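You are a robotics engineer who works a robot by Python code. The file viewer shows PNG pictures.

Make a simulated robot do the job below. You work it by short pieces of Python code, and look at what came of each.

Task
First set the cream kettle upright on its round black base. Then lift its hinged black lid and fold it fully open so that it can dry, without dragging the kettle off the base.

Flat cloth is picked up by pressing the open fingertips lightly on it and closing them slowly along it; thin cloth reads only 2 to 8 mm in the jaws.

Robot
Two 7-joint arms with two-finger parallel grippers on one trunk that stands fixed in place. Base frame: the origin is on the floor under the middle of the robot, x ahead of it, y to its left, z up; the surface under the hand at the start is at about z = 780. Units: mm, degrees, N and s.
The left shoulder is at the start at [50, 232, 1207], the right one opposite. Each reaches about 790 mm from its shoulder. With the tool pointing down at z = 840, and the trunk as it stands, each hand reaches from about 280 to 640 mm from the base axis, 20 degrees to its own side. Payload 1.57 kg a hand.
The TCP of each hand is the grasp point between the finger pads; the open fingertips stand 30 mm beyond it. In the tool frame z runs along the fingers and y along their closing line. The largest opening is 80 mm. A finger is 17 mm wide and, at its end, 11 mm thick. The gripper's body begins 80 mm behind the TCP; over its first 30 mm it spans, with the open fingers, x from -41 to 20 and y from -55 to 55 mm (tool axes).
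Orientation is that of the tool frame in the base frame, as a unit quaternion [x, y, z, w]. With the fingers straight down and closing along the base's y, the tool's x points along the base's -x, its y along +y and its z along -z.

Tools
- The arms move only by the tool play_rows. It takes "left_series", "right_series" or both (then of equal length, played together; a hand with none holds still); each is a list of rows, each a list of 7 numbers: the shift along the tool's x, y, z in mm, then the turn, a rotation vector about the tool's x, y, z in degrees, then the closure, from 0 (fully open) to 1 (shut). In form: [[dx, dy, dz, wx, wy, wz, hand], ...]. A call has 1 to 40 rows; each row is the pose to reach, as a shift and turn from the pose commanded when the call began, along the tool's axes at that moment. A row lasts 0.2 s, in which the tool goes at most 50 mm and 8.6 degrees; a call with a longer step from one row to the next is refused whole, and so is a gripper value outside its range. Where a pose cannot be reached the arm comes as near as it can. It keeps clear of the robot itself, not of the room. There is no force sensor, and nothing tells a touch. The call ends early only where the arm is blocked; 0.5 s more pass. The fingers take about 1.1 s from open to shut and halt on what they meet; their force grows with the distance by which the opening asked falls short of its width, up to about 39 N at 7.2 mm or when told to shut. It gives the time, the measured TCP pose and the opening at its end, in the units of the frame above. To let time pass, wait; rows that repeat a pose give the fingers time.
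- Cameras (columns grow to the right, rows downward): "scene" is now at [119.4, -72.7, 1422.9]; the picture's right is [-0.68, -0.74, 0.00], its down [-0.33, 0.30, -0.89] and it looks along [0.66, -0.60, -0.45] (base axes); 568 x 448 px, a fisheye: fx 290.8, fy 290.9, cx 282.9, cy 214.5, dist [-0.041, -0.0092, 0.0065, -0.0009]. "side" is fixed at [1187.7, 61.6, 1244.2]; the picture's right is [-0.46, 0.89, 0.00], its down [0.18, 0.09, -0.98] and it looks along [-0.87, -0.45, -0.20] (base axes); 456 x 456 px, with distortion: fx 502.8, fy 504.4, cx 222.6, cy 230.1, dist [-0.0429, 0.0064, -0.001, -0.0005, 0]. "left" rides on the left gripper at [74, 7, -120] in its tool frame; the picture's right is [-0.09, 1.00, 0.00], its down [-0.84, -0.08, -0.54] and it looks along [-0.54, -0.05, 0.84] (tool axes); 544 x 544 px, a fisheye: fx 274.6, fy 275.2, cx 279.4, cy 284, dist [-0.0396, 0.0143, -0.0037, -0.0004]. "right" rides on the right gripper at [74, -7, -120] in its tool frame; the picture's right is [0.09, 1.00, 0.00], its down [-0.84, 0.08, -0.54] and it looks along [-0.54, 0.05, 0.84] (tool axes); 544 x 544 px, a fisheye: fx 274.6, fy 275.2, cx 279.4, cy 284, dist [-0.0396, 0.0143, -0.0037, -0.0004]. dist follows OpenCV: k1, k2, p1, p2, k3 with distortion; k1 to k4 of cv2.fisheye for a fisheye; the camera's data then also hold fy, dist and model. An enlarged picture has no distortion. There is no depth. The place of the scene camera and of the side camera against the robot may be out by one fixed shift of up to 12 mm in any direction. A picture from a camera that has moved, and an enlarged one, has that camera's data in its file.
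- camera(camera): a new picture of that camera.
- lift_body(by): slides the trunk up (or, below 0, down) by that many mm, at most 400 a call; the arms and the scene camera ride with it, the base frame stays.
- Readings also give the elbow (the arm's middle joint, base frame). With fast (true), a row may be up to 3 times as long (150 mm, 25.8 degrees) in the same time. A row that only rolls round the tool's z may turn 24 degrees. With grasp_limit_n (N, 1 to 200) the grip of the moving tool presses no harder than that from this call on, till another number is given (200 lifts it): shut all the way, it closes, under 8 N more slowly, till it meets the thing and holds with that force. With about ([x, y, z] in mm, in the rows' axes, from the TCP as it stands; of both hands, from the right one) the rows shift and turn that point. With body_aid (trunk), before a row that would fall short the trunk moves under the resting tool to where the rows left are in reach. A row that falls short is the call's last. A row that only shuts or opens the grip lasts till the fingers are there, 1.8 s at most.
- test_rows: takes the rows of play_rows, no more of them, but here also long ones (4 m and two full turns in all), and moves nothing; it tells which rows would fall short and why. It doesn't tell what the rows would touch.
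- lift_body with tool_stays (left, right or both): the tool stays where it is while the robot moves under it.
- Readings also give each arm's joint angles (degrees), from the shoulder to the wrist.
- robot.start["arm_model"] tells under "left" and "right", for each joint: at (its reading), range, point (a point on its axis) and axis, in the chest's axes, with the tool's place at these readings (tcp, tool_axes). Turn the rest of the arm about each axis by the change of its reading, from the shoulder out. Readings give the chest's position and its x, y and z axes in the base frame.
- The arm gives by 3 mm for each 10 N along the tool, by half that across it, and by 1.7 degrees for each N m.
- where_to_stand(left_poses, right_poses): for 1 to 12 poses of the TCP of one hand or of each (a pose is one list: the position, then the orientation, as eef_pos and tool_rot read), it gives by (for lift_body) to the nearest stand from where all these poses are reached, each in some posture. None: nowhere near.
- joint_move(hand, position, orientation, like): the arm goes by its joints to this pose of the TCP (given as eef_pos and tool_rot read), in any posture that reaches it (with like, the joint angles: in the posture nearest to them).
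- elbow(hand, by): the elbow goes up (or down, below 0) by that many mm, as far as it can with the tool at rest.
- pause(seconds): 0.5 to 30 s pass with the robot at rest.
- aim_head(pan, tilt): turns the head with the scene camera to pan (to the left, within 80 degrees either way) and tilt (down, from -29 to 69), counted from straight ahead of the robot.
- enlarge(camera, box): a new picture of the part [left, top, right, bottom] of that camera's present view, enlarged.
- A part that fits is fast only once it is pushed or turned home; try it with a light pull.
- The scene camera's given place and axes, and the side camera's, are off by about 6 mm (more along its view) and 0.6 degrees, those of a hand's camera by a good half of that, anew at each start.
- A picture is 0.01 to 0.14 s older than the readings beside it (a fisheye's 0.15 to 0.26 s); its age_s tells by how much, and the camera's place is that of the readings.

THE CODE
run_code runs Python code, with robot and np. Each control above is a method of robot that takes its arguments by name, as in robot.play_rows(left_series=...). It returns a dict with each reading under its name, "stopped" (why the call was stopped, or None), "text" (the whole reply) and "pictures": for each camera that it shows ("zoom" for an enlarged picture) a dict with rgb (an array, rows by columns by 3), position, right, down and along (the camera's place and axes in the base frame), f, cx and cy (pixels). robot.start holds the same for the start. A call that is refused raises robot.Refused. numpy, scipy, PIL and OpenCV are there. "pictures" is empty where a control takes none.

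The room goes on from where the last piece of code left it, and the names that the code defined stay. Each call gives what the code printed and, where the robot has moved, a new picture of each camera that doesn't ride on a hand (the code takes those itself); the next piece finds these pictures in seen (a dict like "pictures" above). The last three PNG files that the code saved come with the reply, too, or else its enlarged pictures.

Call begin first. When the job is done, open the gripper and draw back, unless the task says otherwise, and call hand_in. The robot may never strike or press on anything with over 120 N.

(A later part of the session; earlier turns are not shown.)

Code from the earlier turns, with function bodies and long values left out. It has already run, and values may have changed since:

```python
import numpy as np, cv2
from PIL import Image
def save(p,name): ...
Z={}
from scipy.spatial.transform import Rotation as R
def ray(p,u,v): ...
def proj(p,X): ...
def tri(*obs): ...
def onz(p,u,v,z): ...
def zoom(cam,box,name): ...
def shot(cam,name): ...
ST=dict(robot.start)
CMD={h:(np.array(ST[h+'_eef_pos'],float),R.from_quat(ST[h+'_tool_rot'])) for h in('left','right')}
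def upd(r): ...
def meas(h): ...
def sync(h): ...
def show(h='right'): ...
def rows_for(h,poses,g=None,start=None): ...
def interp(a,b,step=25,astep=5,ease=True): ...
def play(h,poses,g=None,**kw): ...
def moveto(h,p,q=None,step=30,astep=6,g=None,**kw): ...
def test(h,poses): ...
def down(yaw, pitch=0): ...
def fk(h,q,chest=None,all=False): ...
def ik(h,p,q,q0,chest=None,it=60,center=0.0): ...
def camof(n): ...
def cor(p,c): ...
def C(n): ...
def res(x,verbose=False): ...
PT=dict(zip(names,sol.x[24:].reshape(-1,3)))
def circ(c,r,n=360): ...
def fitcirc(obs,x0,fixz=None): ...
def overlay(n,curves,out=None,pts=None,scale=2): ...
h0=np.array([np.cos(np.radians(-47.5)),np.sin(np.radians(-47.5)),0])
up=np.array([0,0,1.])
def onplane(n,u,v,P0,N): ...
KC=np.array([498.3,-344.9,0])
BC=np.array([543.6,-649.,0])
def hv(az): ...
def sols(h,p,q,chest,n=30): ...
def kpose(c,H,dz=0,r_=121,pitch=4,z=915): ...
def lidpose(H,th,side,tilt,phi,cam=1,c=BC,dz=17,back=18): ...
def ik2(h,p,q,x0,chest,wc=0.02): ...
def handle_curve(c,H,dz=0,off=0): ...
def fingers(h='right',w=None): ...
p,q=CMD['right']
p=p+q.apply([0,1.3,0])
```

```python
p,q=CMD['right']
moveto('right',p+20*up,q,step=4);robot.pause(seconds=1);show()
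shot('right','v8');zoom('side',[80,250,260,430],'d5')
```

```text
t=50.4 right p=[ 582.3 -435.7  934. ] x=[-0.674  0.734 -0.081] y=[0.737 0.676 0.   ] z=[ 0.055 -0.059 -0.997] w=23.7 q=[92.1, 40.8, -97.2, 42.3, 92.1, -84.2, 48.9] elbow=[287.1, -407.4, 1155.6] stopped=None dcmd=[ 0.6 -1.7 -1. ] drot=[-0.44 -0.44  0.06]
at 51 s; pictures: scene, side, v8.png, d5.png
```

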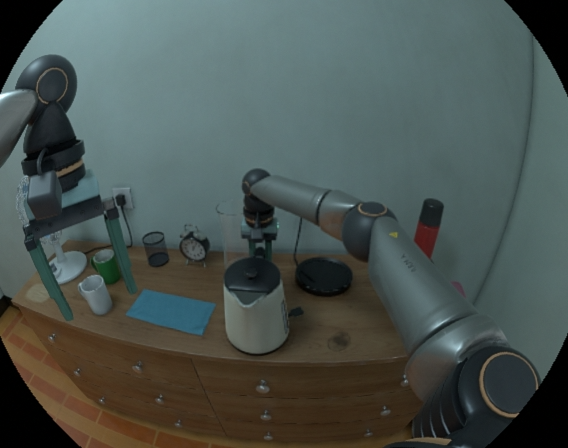

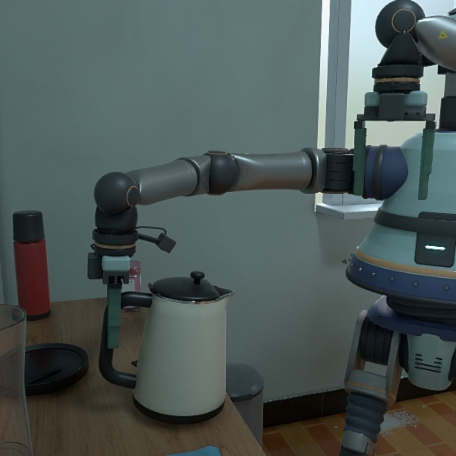

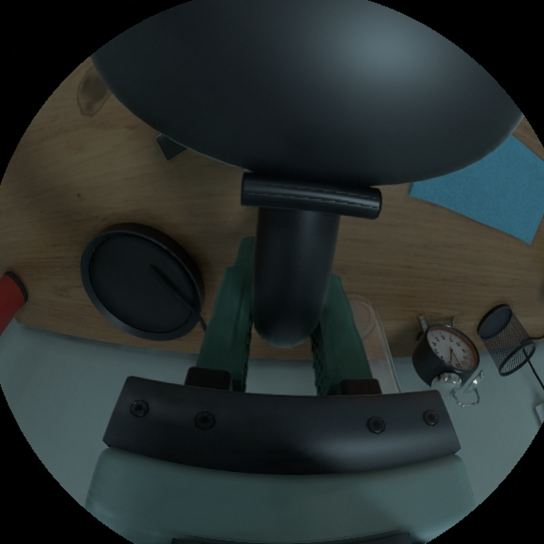

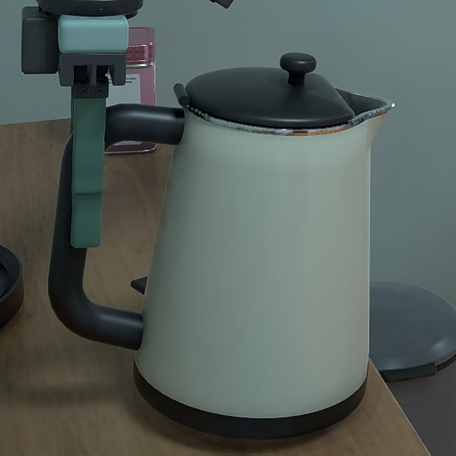

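```python
p,q=CMD['right']
moveto('right',p-20*up+2*h0,q,step=3);robot.pause(seconds=0.5);show()
shot('right','v9');zoom('side',[80,250,260,430],'d6')
```

```text
t=53.6 right p=[ 582.9 -436.8  917.6] x=[-0.675  0.736 -0.051] y=[0.736 0.676 0.003] z=[ 0.037 -0.036 -0.999] w=23.7 q=[89.8, 38.9, -96.3, 37.7, 92.9, -83.8, 46.3] elbow=[292.0, -401.8, 1144.1] stopped=None dcmd=[-0.1 -1.4  2.6] drot=[0.9  0.6  0.07]
at 54 s; pictures: scene, side, v9.png, d6.png
```

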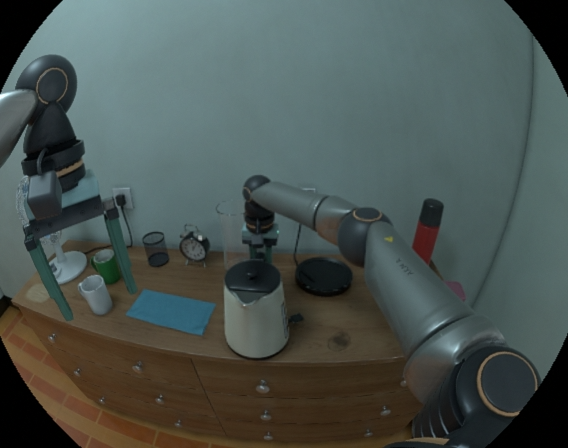

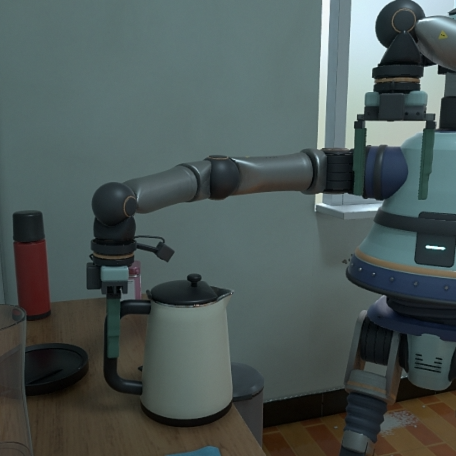

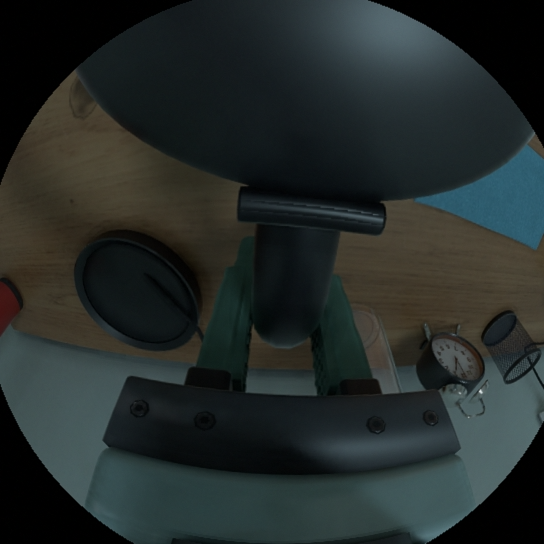

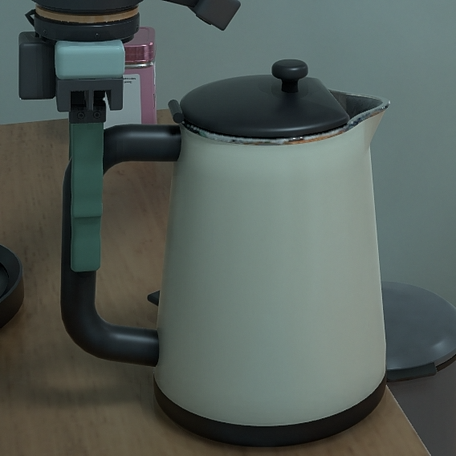

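```python
p,q=CMD['right'];p=p-1.5*up
play('right',[(p,q)]*2)
play('right',[(p,q)]*10,g=[0.8,0.77,0.74,0.72,0.70,0.68,0.65,0.55,0.4,0.3]);robot.pause(seconds=0.5);show()
zoom('side',[80,250,260,430],'d7')
moveto('right',p+130*up-3*h0,q,step=20);robot.pause(seconds=0.5);show()
shot('right','v10');zoom('right',[190,0,410,230],'v10k')
```

```text
t=58.0 right p=[ 583.4 -436.1  912.6] x=[-0.672  0.738 -0.068] y=[ 0.74   0.673 -0.001] z=[ 0.045 -0.051 -0.998] w=55.8 q=[89.5, 39.5, -96.5, 39.4, 92.0, -82.8, 47.6] elbow=[291.6, -402.7, 1146.6] stopped=None dcmd=[ 0.4 -0.7 -0.9] drot=[ 0.05  0.09 -0.19]
t=60.8 right p=[ 580.  -432.8 1043.6] x=[-0.672  0.738 -0.068] y=[ 0.74   0.673 -0.001] z=[ 0.045 -0.051 -0.998] w=55.8 q=[101.0, 37.6, -92.2, 36.4, 88.6, -97.0, 45.9] elbow=[291.5, -397.4, 1209.4] stopped=None dcmd=[-1.   0.4  0.1] drot=[ 0.05  0.09 -0.19]
at 61 s; pictures: scene, side, d7.png, v10.png, v10k.png
```

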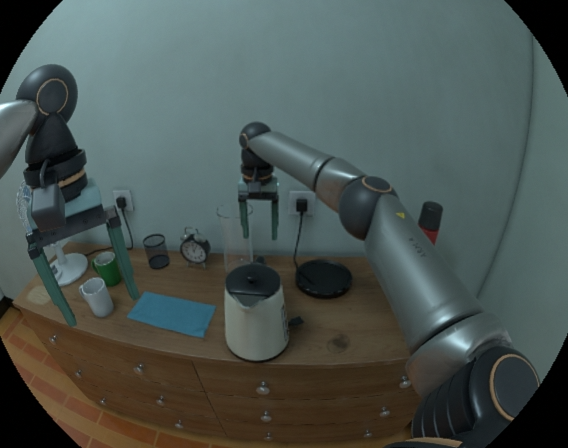

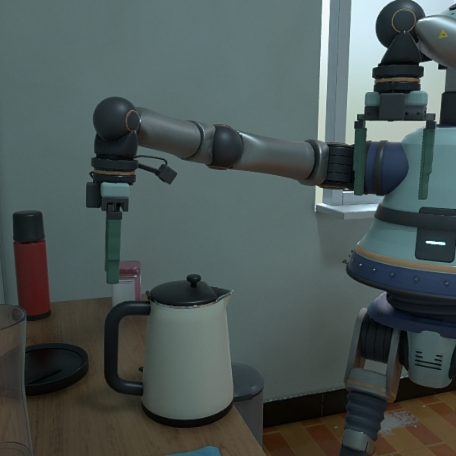

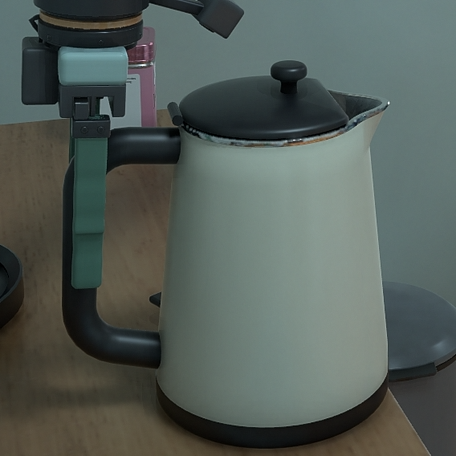

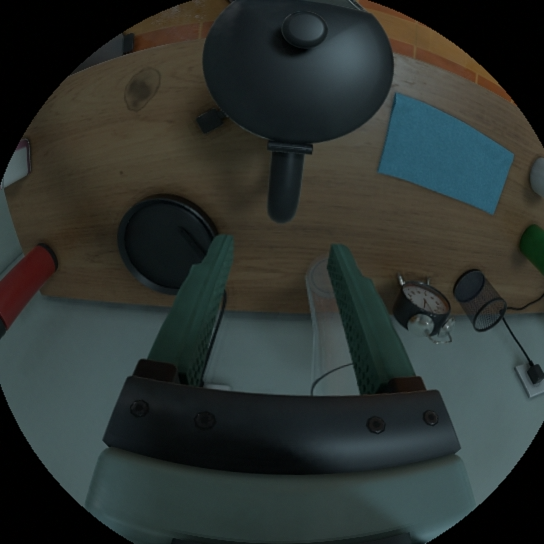

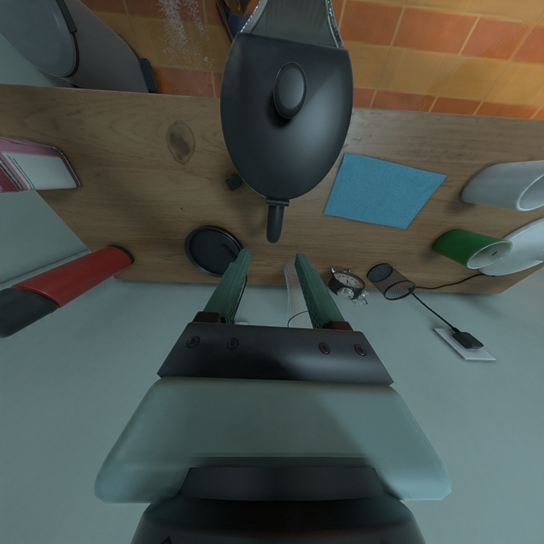

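```python
print(onz(C('v5'),293,141,983),onz(C('v10'),290,148,983),onz(C('v5'),307,19,1009),onz(C('v10'),304,29,1009))
KC=KC+4*h0
def cpose(c,H,dz=0,slant=30,r_=85,roll=0,depth=0):
    h=hv(H);s=np.cross(up,h);z=np.cos(np.radians(slant))*s-np.sin(np.radians(slant))*up
    q=R.from_matrix(np.stack([h,np.cross(z,h),z],1))
    return np.array([c[0],c[1],0])+r_*h+(960.5+dz)*up+depth*z, R.from_rotvec(s*np.radians(roll))*q
qn=ST['right_joint angles']
for cz in (1150,1080):
  for slant in (30,):
    x=qn;ch=[0,0,cz]
    P=interp(CMD['right'],cpose(KC,-47.5,60,slant,depth=-90),step=1000,astep=25,ease=False)
    P+=[cpose(KC,-47.5,0,slant,depth=-70),cpose(KC,-47.5,0,slant),cpose(KC,-47.5,50,slant)]
    for t in (.25,.5,.75,1): P.append(cpose(KC+(BC-KC)*t,-47.5-100*t,50,slant))
    P.append(cpose(BC,-147.5,17,slant));P.append(cpose(BC,-147.5,17,slant,depth=-80))
    print(cz,slant)
    for p,q in P:
        x,e,pts=ik2('right',p,q,x,ch);print('  ',p.round(),x.round(),round(e,1),'wrist',pts[5].round(),'elbow',pts[3].round())
```

```text
[ 541.3 -391.   983. ] [ 544.8 -395.   983. ] [ 491.1 -338.3 1009. ] [ 494.9 -341.7 1009. ]
1150 30
   [ 571. -437. 1046.] [104.  50. -95.  62.  84. -90.  39.] 0.0 wrist [ 528. -404. 1249.] elbow [ 250. -444. 1199.]
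   [ 561. -441. 1049.] [105.  60. -95.  80.  77. -82.  28.] 0.0 wrist [ 481. -398. 1238.] elbow [ 210. -477. 1191.]
   [ 551. -444. 1052.] [103.  70. -93.  93.  72. -72.  13.] 0.0 wrist [ 435. -408. 1223.] elbow [ 169. -501. 1176.]
   [ 541. -448. 1054.] [100.  79. -91. 100.  71. -60.  -8.] 0.0 wrist [ 396. -431. 1205.] elbow [ 127. -517. 1163.]
   [ 531. -452. 1057.] [ 97.  86. -90. 102.  80. -47. -37.] 0.0 wrist [ 368. -466. 1189.] elbow [  90. -524. 1155.]
   [ 521. -456. 1060.] [ 94.  90. -89.  98. 103. -39. -79.] 0.0 wrist [ 354. -507. 1176.] elbow [  70. -527. 1152.]
   [ 511. -459. 1063.] [  92.   90.  -88.   90.  128.  -45. -123.] 0.0 wrist [ 354. -549. 1170.] elbow [  70. -527. 1151.]
   [ 501. -463. 1066.] [  87.   86.  -82.   78.  140.  -59. -154.] 0.0 wrist [ 367. -586. 1171.] elbow [  89. -525. 1150.]
   [ 514. -451.  996.] [  70.   84.  -77.   77.  146.  -51. -164.] 0.0 wrist [ 380. -574. 1101.] elbow [ 101. -522. 1136.]
   [ 558. -411.  960.] [  57.   73.  -63.   74.  137.  -47. -159.] 0.0 wrist [ 424. -533. 1066.] elbow [ 142. -508. 1102.]
   [ 558. -411. 1010.] [  58.   74.  -54.   76.  129.  -52. -150.] 0.0 wrist [ 424. -533. 1115.] elbow [ 140. -510. 1107.]
   [ 537. -504. 1010.] [  52.   87.  -57.   85.  124.  -32. -131.] 0.0 wrist [ 364. -559. 1115.] elbow [  81. -525. 1140.]
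   [ 511. -583. 1010.] [ 51.  95. -60.  92.  80. -21. -76.] 0.0 wrist [ 331. -559. 1115.] elbow [  51. -527. 1162.]
   [ 487. -645. 1010.] [ 53.  94. -62.  94.  41. -37. -28.] 0.0 wrist [ 334. -548. 1116.] elbow [  52. -527. 1160.]
   [ 472. -695. 1010.] [ 56.  85. -60.  87.  30. -61. -14.] 0.0 wrist [ 374. -541. 1115.] elbow [  90. -524. 1136.]
   [ 472. -695.  978.] [ 53.  84. -62.  85.  27. -58.  -8.] 0.0 wrist [ 374. -541. 1082.] elbow [  93. -523. 1129.]
   [ 435. -636. 1018.] [ 54.  93. -61. 106.  29. -70.  -4.] 0.0 wrist [ 337. -483. 1122.] elbow [  57. -527. 1157.]
1080 30
   [ 571. -437. 1046.] [113.  45. -97.  54.  86. -96.  35.] 0.0 wrist [ 528. -404. 1249.] elbow [ 256. -426. 1163.]
   [ 561. -441. 1049.] [115.  56. -97.  74.  81. -88.  24.] 0.0 wrist [ 481. -398. 1238.] elbow [ 216. -465. 1153.]
   [ 551. -444. 1052.] [114.  66. -95.  87.  77. -80.   8.] 0.0 wrist [ 435. -408. 1223.] elbow [ 177. -493. 1134.]
   [ 541. -448. 1054.] [111.  75. -91.  96.  77. -69. -12.] 0.0 wrist [ 396. -431. 1205.] elbow [ 138. -512. 1113.]
   [ 531. -452. 1057.] [108.  83. -89.  98.  85. -58. -40.] 0.0 wrist [ 368. -466. 1189.] elbow [ 103. -522. 1097.]
   [ 521. -456. 1060.] [105.  87. -87.  95. 102. -52. -76.] 0.0 wrist [ 354. -507. 1176.] elbow [  82. -525. 1089.]
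   [ 511. -459. 1063.] [ 101.   88.  -85.   87.  121.  -56. -113.] 0.0 wrist [ 354. -549. 1170.] elbow [  81. -526. 1088.]
   [ 501. -463. 1066.] [  96.   84.  -79.   75.  133.  -68. -144.] 0.0 wrist [ 367. -586. 1170.] elbow [ 100. -523. 1089.]
   [ 514. -451.  996.] [  83.   84.  -79.   78.  138.  -58. -152.] 0.0 wrist [ 380. -574. 1101.] elbow [  99. -523. 1078.]
   [ 558. -411.  960.] [  73.   76.  -71.   76.  134.  -51. -150.] 0.0 wrist [ 424. -533. 1066.] elbow [ 139. -513. 1060.]
   [ 558. -411. 1010.] [  76.   75.  -64.   76.  127.  -58. -142.] 0.0 wrist [ 424. -533. 1115.] elbow [ 144. -511. 1065.]
   [ 537. -504. 1010.] [  73.   87.  -66.   85.  115.  -42. -121.] 0.0 wrist [ 364. -559. 1115.] elbow [  82. -525. 1079.]
   [ 511. -583. 1010.] [ 71.  94. -66.  92.  84. -36. -81.] 0.0 wrist [ 331. -559. 1115.] elbow [  48. -527. 1089.]
   [ 487. -645. 1010.] [ 72.  94. -66.  94.  52. -47. -43.] 0.0 wrist [ 334. -548. 1115.] elbow [  50. -527. 1088.]
   [ 472. -695. 1010.] [ 74.  86. -65.  87.  35. -67. -24.] 0.0 wrist [ 374. -541. 1115.] elbow [  92. -524. 1076.]
   [ 472. -695.  978.] [ 70.  86. -68.  87.  34. -64. -19.] 0.0 wrist [ 374. -541. 1082.] elbow [  89. -525. 1074.]
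   [ 435. -636. 1018.] [ 72.  93. -65. 105.  36. -77. -16.] 0.0 wrist [ 337. -483. 1122.] elbow [  57. -527. 1087.]
at 61 s; pictures: none, as the robot has not moved
```

```python
KC=KC+1*h0
moveto('right',[550,-450,1080]);
r=robot.lift_body(by=-65,tool_stays='right');upd(r);sync('left');show();print(ST['chest position'])
A=cpose(KC,-47.5,60,30,r_=86,depth=-95);B=cpose(KC,-47.5,0,30,r_=86,depth=-75)
print(test('right',[A,B,cpose(KC,-47.5,0,30,r_=86),cpose(KC,-47.5,50,30,r_=86)]+[cpose(KC+(BC-KC)*t,-47.5-100*t,50,30) for t in(.25,.5,.75,1)]+[cpose(BC,-147.5,17,30)]))
# clearance of the fingertips from the kettle on the way
for p,q in interp(CMD['right'],A,1000,15,False):
    tips=p+q.apply([[0,39,30],[0,-39,30],[90,0,-110]]);print([(round(float(np.linalg.norm((t-KC)[:2]))),round(float(t[2]))) for t in tips])
```

```text
t=63.9 right p=[ 549.3 -450.  1081.1] x=[-0.673  0.736 -0.069] y=[ 0.738  0.674 -0.002] z=[ 0.045 -0.052 -0.998] w=55.8 q=[112.5, 37.6, -92.4, 33.0, 87.3, -108.3, 41.7] elbow=[275.2, -393.6, 1188.6] stopped=None dcmd=[-0.7  0.   1.1] drot=[-0.05  0.14 -0.09]
[0.7, 0.2, 1095.5]
every row is in reach
[(103, 1049), (141, 1050), (59, 1169)]
[(97, 1047), (149, 1052), (88, 1154)]
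[(91, 1044), (155, 1056), (116, 1140)]
[(88, 1041), (158, 1060), (142, 1126)]
[(86, 1038), (158, 1065), (166, 1115)]
[(86, 1035), (155, 1070), (189, 1106)]
[(88, 1031), (150, 1075), (208, 1100)]
[(92, 1028), (141, 1080), (224, 1098)]
[(98, 1025), (131, 1084), (237, 1100)]
[(103, 1023), (119, 1086), (246, 1105)]
[(109, 1021), (106, 1087), (250, 1113)]
[(115, 1019), (94, 1087), (250, 1123)]
at 64 s; pictures: scene, side
```

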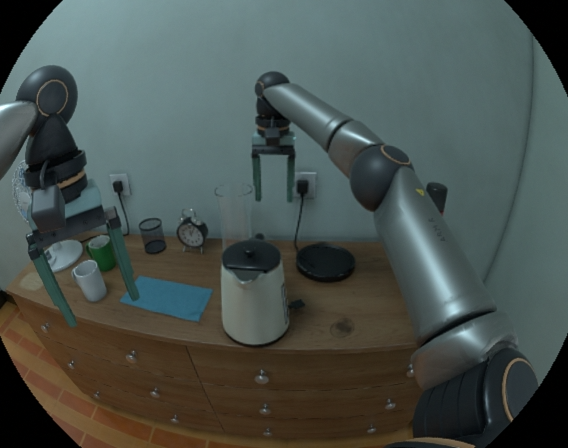

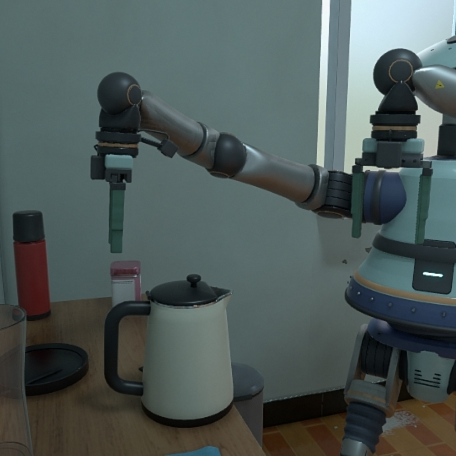

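```python
moveto('right',*A,astep=7);show()
moveto('right',*B,step=15);robot.pause(seconds=0.5);show()
shot('right','v11');overlay('v11',[handle_curve(KC,-47.5)]+fingers()+[circ(KC+984*up,59),circ(KC+783*up,77)])
```

```text
t=72.0 right p=[ 497.9 -467.6 1068.4] x=[ 0.674 -0.739  0.003] y=[-0.368 -0.338 -0.866] z=[ 0.641  0.583 -0.499] w=55.8 q=[97.6, 85.1, -82.9, 75.7, 134.9, -66.7, -146.2] elbow=[94.0, -526.2, 1105.3] stopped=None dcmd=[-1.2 -0.   0.4] drot=[-0.08 -0.13 -0.15]
t=73.9 right p=[ 512.8 -454.1  998.7] x=[ 0.674 -0.738 -0.001] y=[-0.367 -0.334 -0.868] z=[ 0.641  0.586 -0.497] w=55.8 q=[88.1, 84.9, -86.4, 78.1, 141.3, -56.4, -155.0] elbow=[96.9, -526.7, 1093.6] stopped=None dcmd=[0.9 1.8 0.7] drot=[ 0.19 -0.14 -0.09]
at 74 s; pictures: scene, side, v11.png, v11_o.png
```

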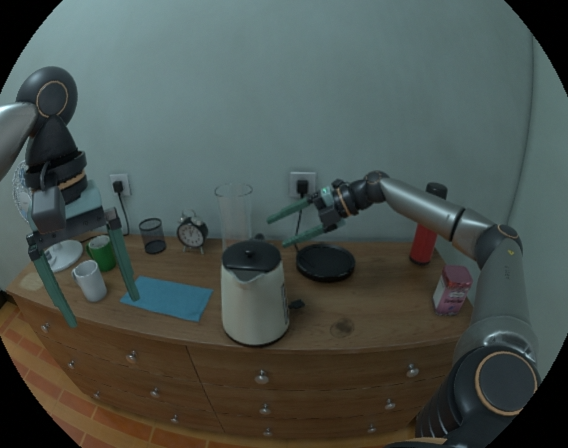

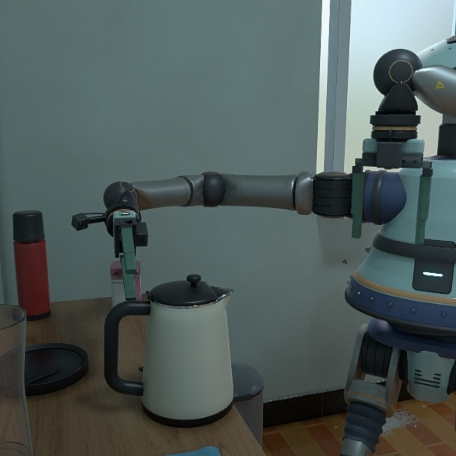

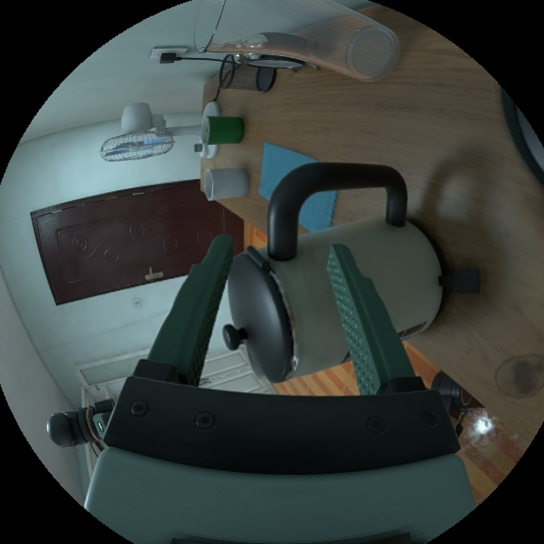

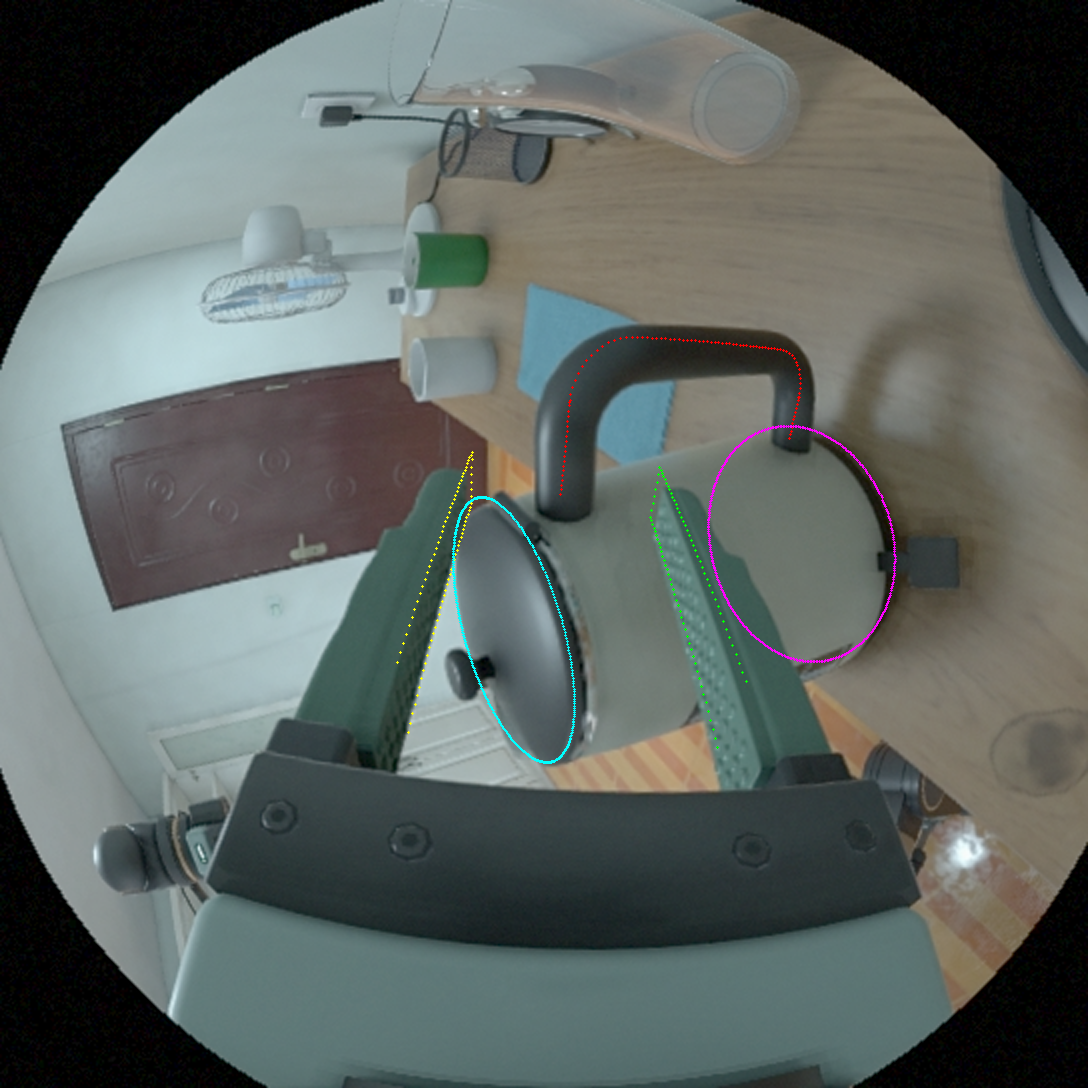

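```python
def rest(t=0.5):
    r=robot.pause(seconds=t);upd(r)
def camrel(n):
    p,q=meas('right');z=Z[n];return q.inv().apply(z['position']-p).round(1),q.inv().apply(z['along']).round(4),q.inv().apply(z['right']).round(4)
print(camrel('v11'))
rest();show();shot('right','v12');print(camrel('v12'));print({a:b for a,b in Z['v12'].items() if a!='rgb'})
overlay('v12',[handle_curve(KC,-47.5)]+fingers()+[circ(KC+984*up,59),circ(KC+783*up,77)])
```

```text
(array([  70.7,   -5.6, -122.7]), array([-0.539 ,  0.0518,  0.8408]), array([ 0.0907,  0.9958, -0.0032]))
t=74.9 right p=[ 512.8 -454.3  998.9] x=[ 0.671 -0.741 -0.   ] y=[-0.369 -0.334 -0.867] z=[ 0.643  0.582 -0.498] w=55.8 q=[88.2, 84.9, -86.4, 78.1, 141.3, -56.4, -154.9] elbow=[96.9, -526.7, 1093.6] stopped=None dcmd=[0.9 1.6 0.9] drot=[ 0.11 -0.08 -0.35]
(array([  71.1,   -5.4, -122.3]), array([-0.5423,  0.0514,  0.8387]), array([ 9.280e-02,  9.957e-01, -9.000e-04]))
{'position': array([ 483.9, -576.4, 1064.5]), 'right': array([-0.3061, -0.4019, -0.863 ]), 'down': array([-0.9391,  0.2763,  0.2045]), 'along': array([ 0.1562,  0.8731, -0.462 ]), 'f': 274.6, 'cx': 279.4, 'cy': 284.0, 'fy': 275.2, 'dist': array([-0.0396,  0.0143, -0.0037, -0.0004]), 'model': 'fisheye', 'age_s': 0.164}
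at 75 s; pictures: scene, side, v12.png, v12_o.png
```

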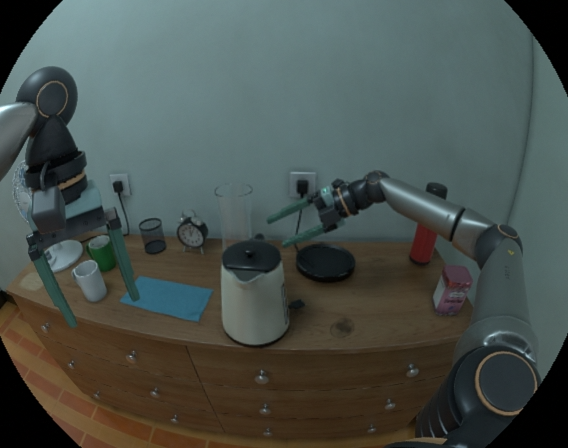

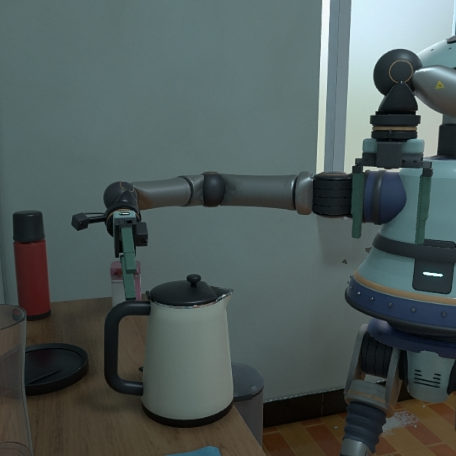

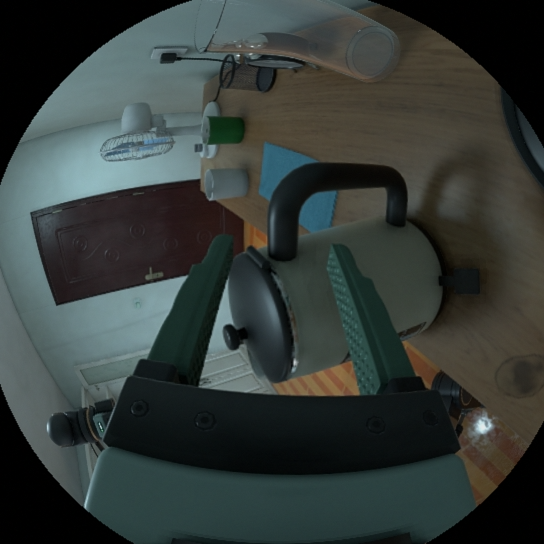

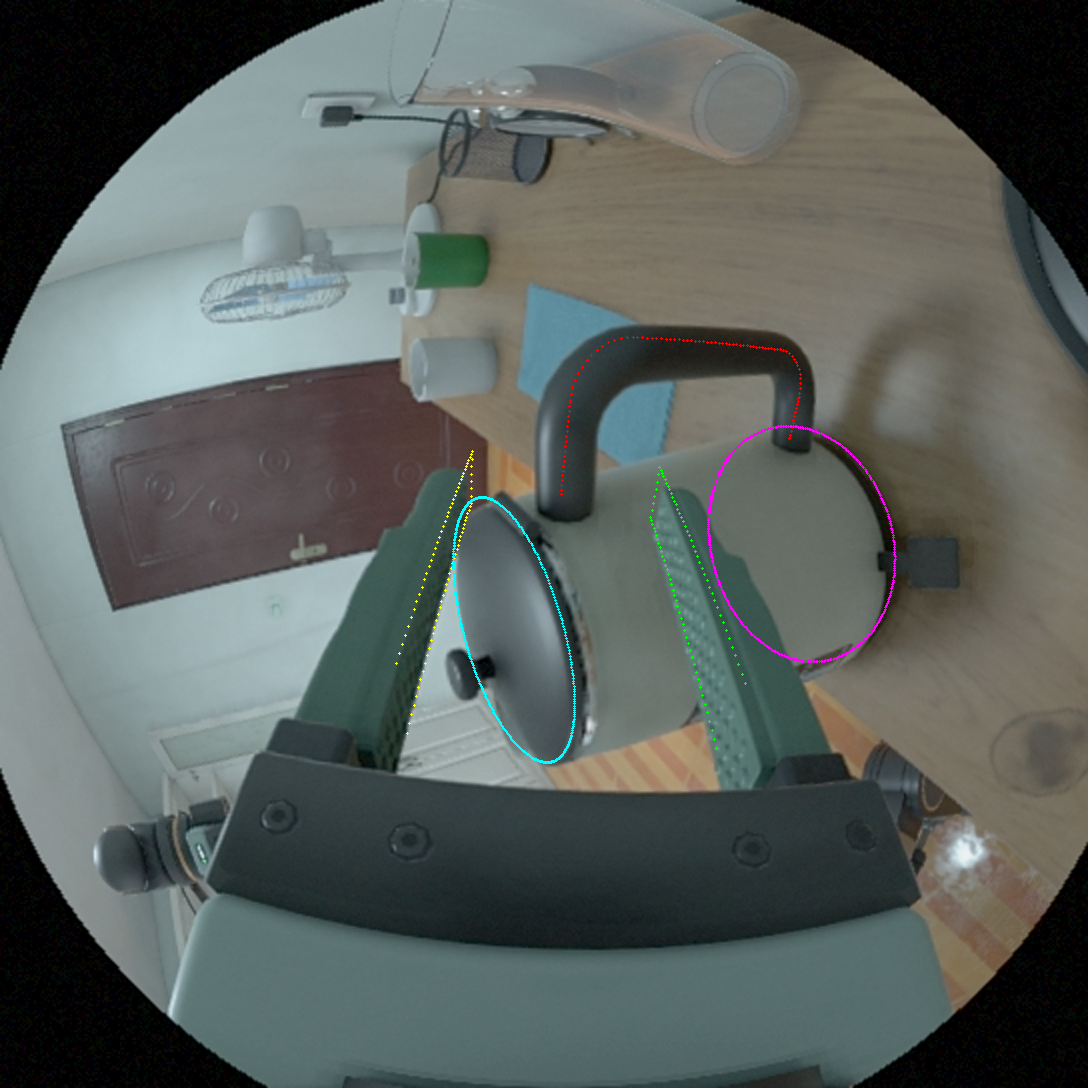

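```python
Mn=np.array([[0.0926,0.9957,0],[-0.836,0.078,-0.5428],[-0.5405,0.05,0.8399]]).T
def tool_from_cam(n):
    z=Z[n];M=np.stack([z['right'],z['down'],z['along']],1);Q=M@np.linalg.inv(Mn);return z['position']-Q@np.array([74,-7,-120.]),Q
for n,t in dict(r1=(399.9,-418,1278.8),v1=(469.9,-560.7,1130),v2=(540.9,-384.3,1132.3),v3=(439.9,-519.7,1100.7),v4=(500.3,-441,1110.1),v5=(581.1,-433.1,1039.9),v6=(580.5,-433.9,915),v7=(581.5,-432.5,915.9),v8=(582.3,-435.7,934),v10=(580,-432.8,1043.6),v12=(512.8,-454.3,998.9)).items():
    p,Q=tool_from_cam(n);print(n,(p-t).round(1),(Q.T@(p-t)).round(1))
print(fk('right',ST['right_joint angles'])[0].round(1),meas('right')[0],CMD['right'][0].round(1))
```

```text
r1 [-0.5 -0.6  0.2] [ 0.5 -0.6 -0.2]
v1 [-0.6  0.6  0.1] [ 0.9  0.  -0.1]
v2 [-0.3 -0.2 -0.6] [ 0.1 -0.4  0.6]
v3 [-1.4  0.5 -0.1] [0.9 1.2 0.1]
v4 [-1.4  0.  -0.5] [-0.7 -1.3  0.5]
v5 [ 0.1 -1.2 -0.5] [-0.9 -0.7  0.6]
v6 [-1.1  0.6  0.8] [ 1.1 -0.4 -0.9]
v7 [-0.9 -1.4 -0.6] [-0.4 -1.6  0.6]
v8 [-0.5 -0.6 -0. ] [-0.1 -0.8  0. ]
v10 [ 2.  -0.9  0. ] [-2.   0.9  0.1]
v12 [-4.4  0.3 -0.3] [-3.2  1.8 -2.5]
[ 512.3 -454.6  999.3] [ 512.8 -454.3  998.9] [ 511.9 -455.9  998. ]
at 75 s; pictures: none, as the robot has not moved
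```

```python
def camfix(z,h='right'):
    p,q=meas(h);z=dict(z);Q=q.as_matrix();M=Q@Mn;M=M/np.linalg.norm(M,axis=0)
    z['position']=p+Q@np.array([74,-7,-120.]);z['right'],z['down'],z['along']=M.T;return z
def shotr(name):
    shot('right',name);Z[name]=camfix(Z[name])
def zoomr(box,name):
    zoom('right',box,name);Z[name]=camfix(Z[name])
Z['v12']=camfix(Z['v12']);zoomr([205,150,425,370],'v12k')
overlay('v12k',[handle_curve(KC,-47.5)]+fingers()+[circ(KC+984*up,59),circ(KC+783*up,77)])
```

```text
at 75 s; pictures: v12k.png, v12k_o.png
```

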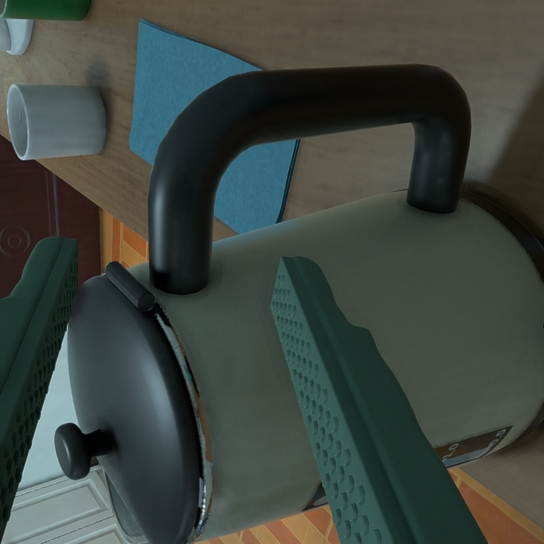

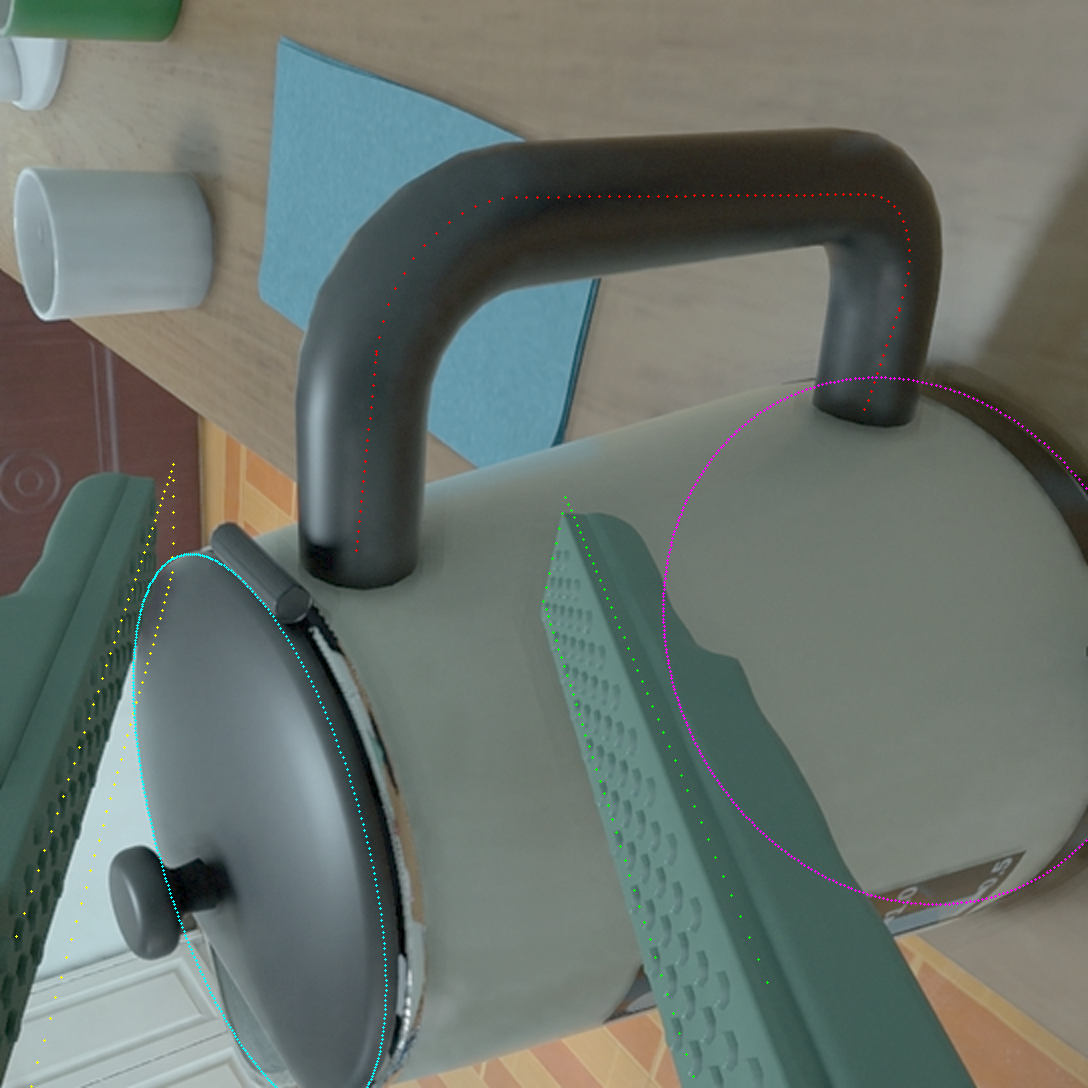

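```python
moveto('right',*cpose(KC,-47.5,0,30,r_=86,depth=-35),step=10);
moveto('right',*cpose(KC,-47.5,0,30,r_=86,depth=0),step=7);rest();show()
shotr('v13');zoom('side',[80,250,200,370],'d8')
overlay('v13',[handle_curve(KC,-47.5)]+fingers()+[circ(KC+984*up,59),circ(KC+783*up,77)])
overlay('d8',[handle_curve(KC,-47.5)]+fingers())
```

```text
t=78.8 right p=[ 559.  -410.9  961. ] x=[ 0.671 -0.741 -0.   ] y=[-0.369 -0.334 -0.867] z=[ 0.643  0.582 -0.498] w=55.8 q=[83.2, 76.1, -87.0, 76.0, 141.4, -47.6, -155.3] elbow=[137.4, -513.9, 1084.5] stopped=None dcmd=[-0.8  1.1  0.5] drot=[ 0.11 -0.08 -0.35]
at 79 s; pictures: scene, side, d8.png, v13_o.png, d8_o.png
```

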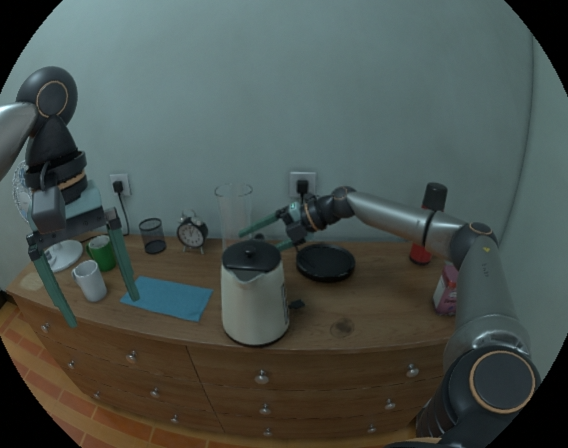

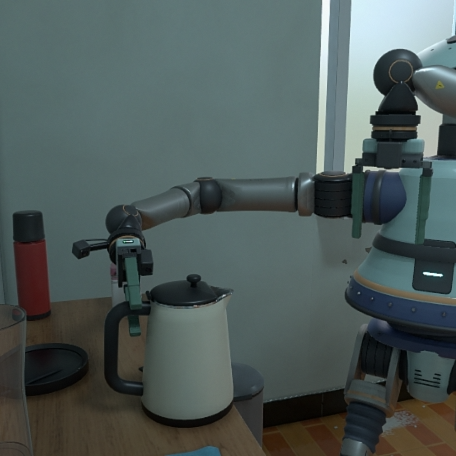

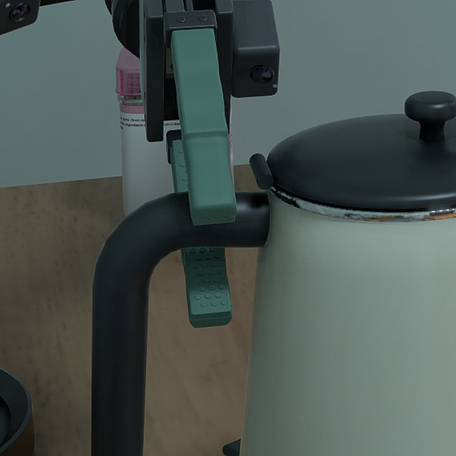

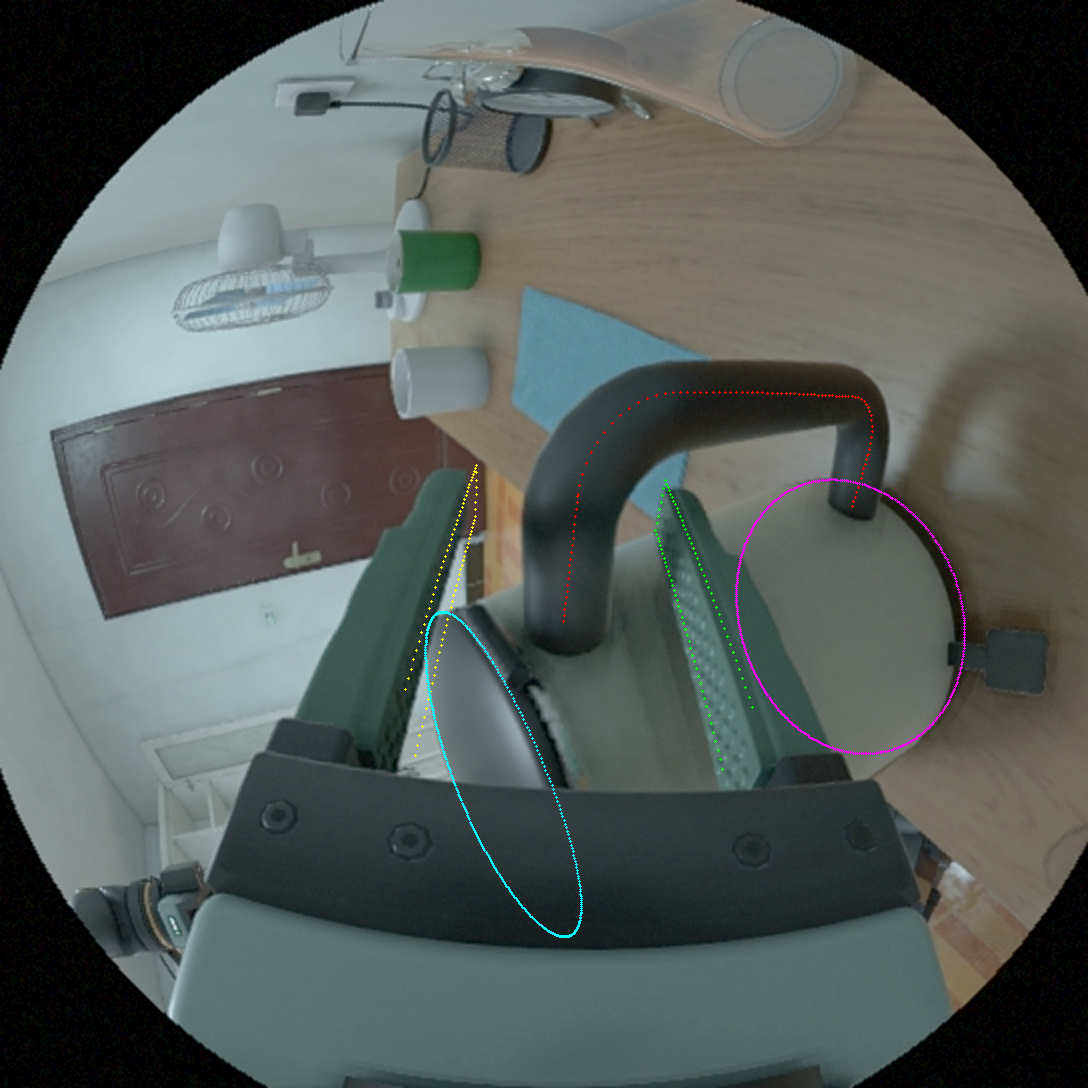

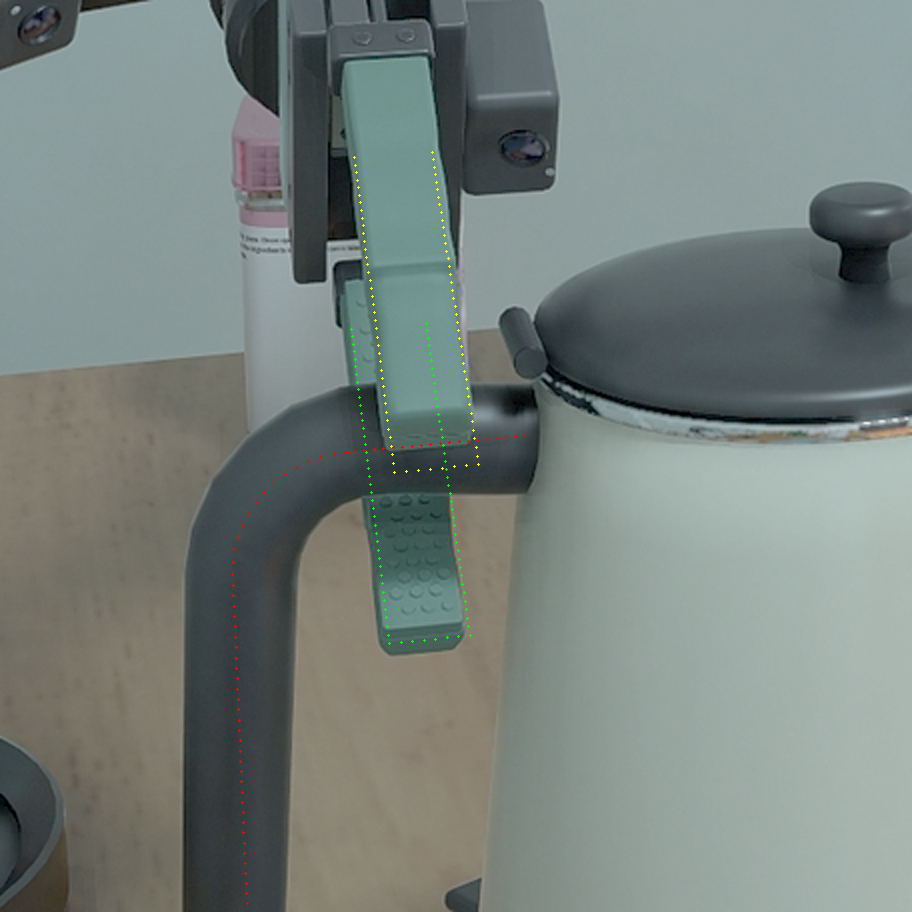

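```python
p,q=cpose(KC,-47.5,0,30,r_=85);p=p+q.apply([0,1.5,0])
play('right',[(p,q)]*2)
play('right',[(p,q)]*10,g=[0.5,0.55]+list(np.linspace(0.6,0.8,6))+[1,1]);rest();show()
G0=meas('right');GC=CMD['right']
shotr('v14');zoom('side',[80,250,260,430],'d9')
moveto('right',p+12*up,q,step=3);rest(1);show()
shotr('v15');zoom('side',[80,250,260,430],'d10')
Image.fromarray(np.hstack([Z['v14']['rgb'],Z['v15']['rgb']])).save('cmp1.png')
Image.fromarray(np.hstack([Z['d9']['rgb'],Z['d10']['rgb']])).save('cmp2.png')
```

```text
t=82.5 right p=[ 557.3 -411.2  959.4] x=[ 0.677 -0.736  0.007] y=[-0.363 -0.342 -0.867] z=[ 0.64   0.584 -0.499] w=24.0 q=[82.7, 76.1, -86.7, 76.0, 141.6, -47.7, -156.2] elbow=[138.5, -513.5, 1085.7] stopped=None dcmd=[-1.3  0.6  0.2] drot=[-0.25 -0.35  0.11]
t=85.8 right p=[ 559.2 -411.   971.4] x=[ 0.675 -0.738  0.   ] y=[-0.368 -0.337 -0.867] z=[ 0.64   0.585 -0.499] w=23.5 q=[84.0, 76.1, -86.0, 76.0, 140.1, -49.1, -153.8] elbow=[137.4, -511.2, 1085.8] stopped=None dcmd=[0.6 0.8 0.2] drot=[ 0.05 -0.08 -0.07]
at 86 s; pictures: scene, side, d10.png, cmp1.png, cmp2.png
```

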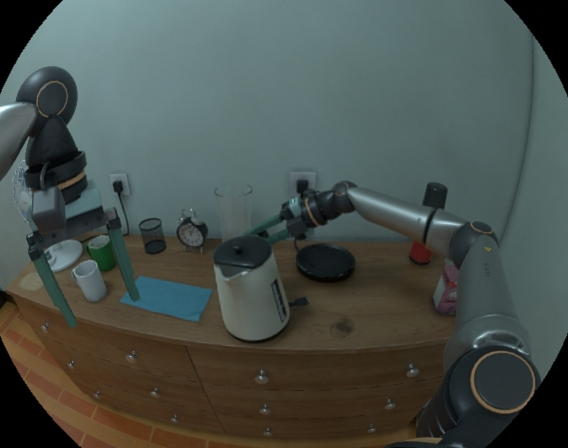

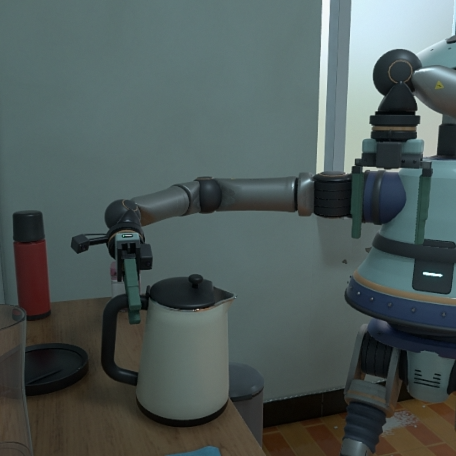

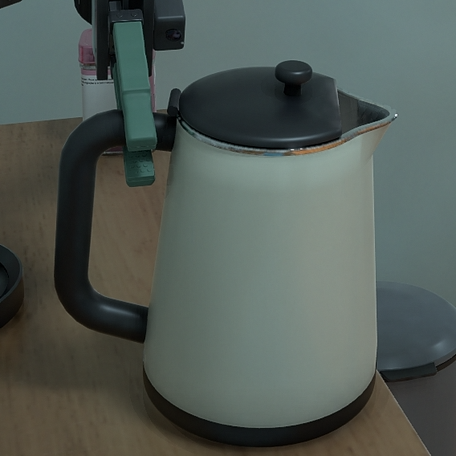

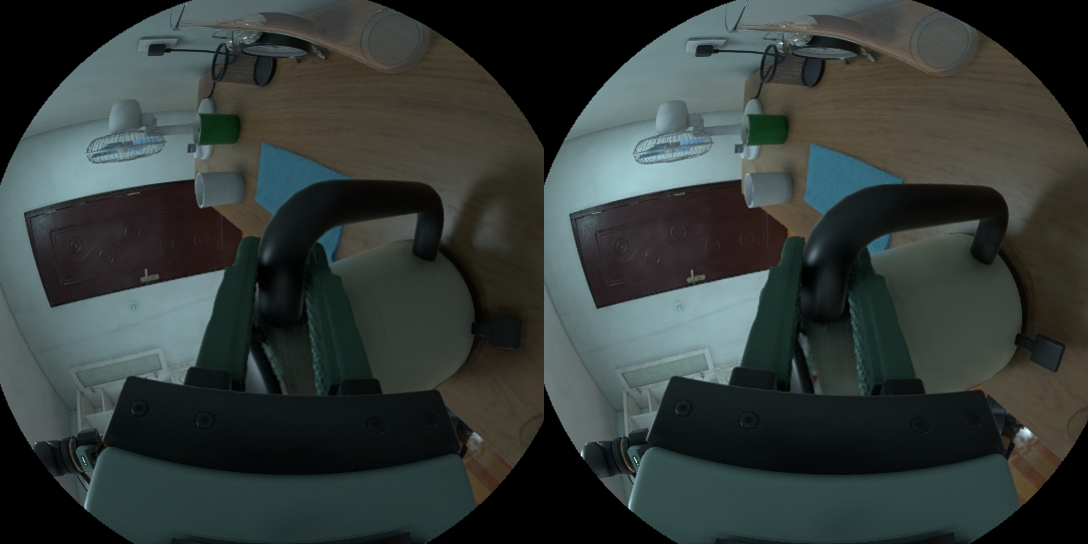

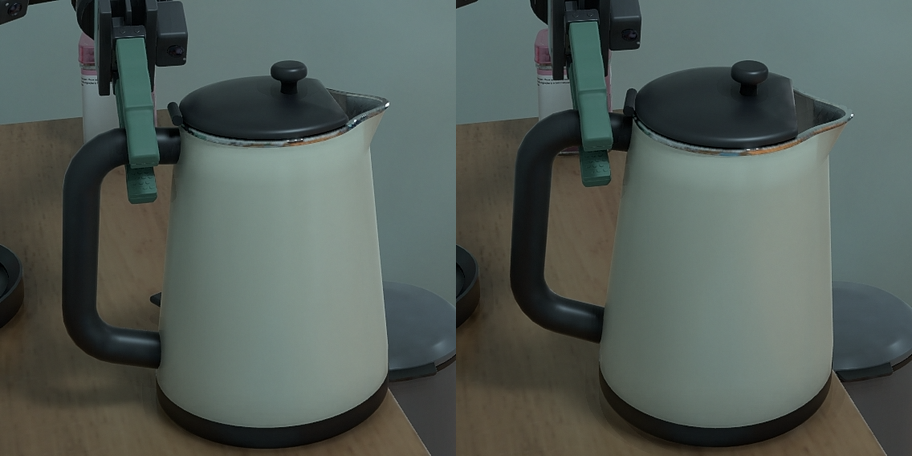

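```python
moveto('right',*GC,step=3);rest();show()
zoom('side',[80,250,260,430],'d11')
p,q=CMD['right']
play('right',[(p,q)]*9,g=[0.8,0.77,0.74,0.72,0.70,0.67,0.62,0.52,0.45]);rest();show()
zoom('side',[80,250,260,430],'d12')
Image.fromarray(np.hstack([Z['d11']['rgb'],Z['d12']['rgb']])).save('cmp2.png')
shotr('v16')
```

```text
t=87.8 right p=[ 558.7 -415.2  968.8] x=[ 0.674 -0.738 -0.008] y=[-0.366 -0.325 -0.872] z=[ 0.642  0.591 -0.489] w=23.5 q=[82.9, 76.1, -85.4, 75.1, 141.6, -49.2, -155.2] elbow=[138.9, -510.6, 1085.1] stopped=None dcmd=[ 0.1 -3.4  9.6] drot=[ 0.81 -0.24 -0.09]
t=91.9 right p=[ 558.9 -411.5  960.7] x=[ 0.678 -0.735  0.004] y=[-0.366 -0.342 -0.865] z=[ 0.638  0.585 -0.501] w=43.5 q=[84.2, 75.8, -88.8, 75.5, 142.4, -47.7, -156.5] elbow=[140.8, -517.5, 1091.6] stopped=None dcmd=[0.3 0.3 1.5] drot=[-0.19 -0.09  0.17]
at 92 s; pictures: scene, side, d12.png, cmp2.png, v16.png
```

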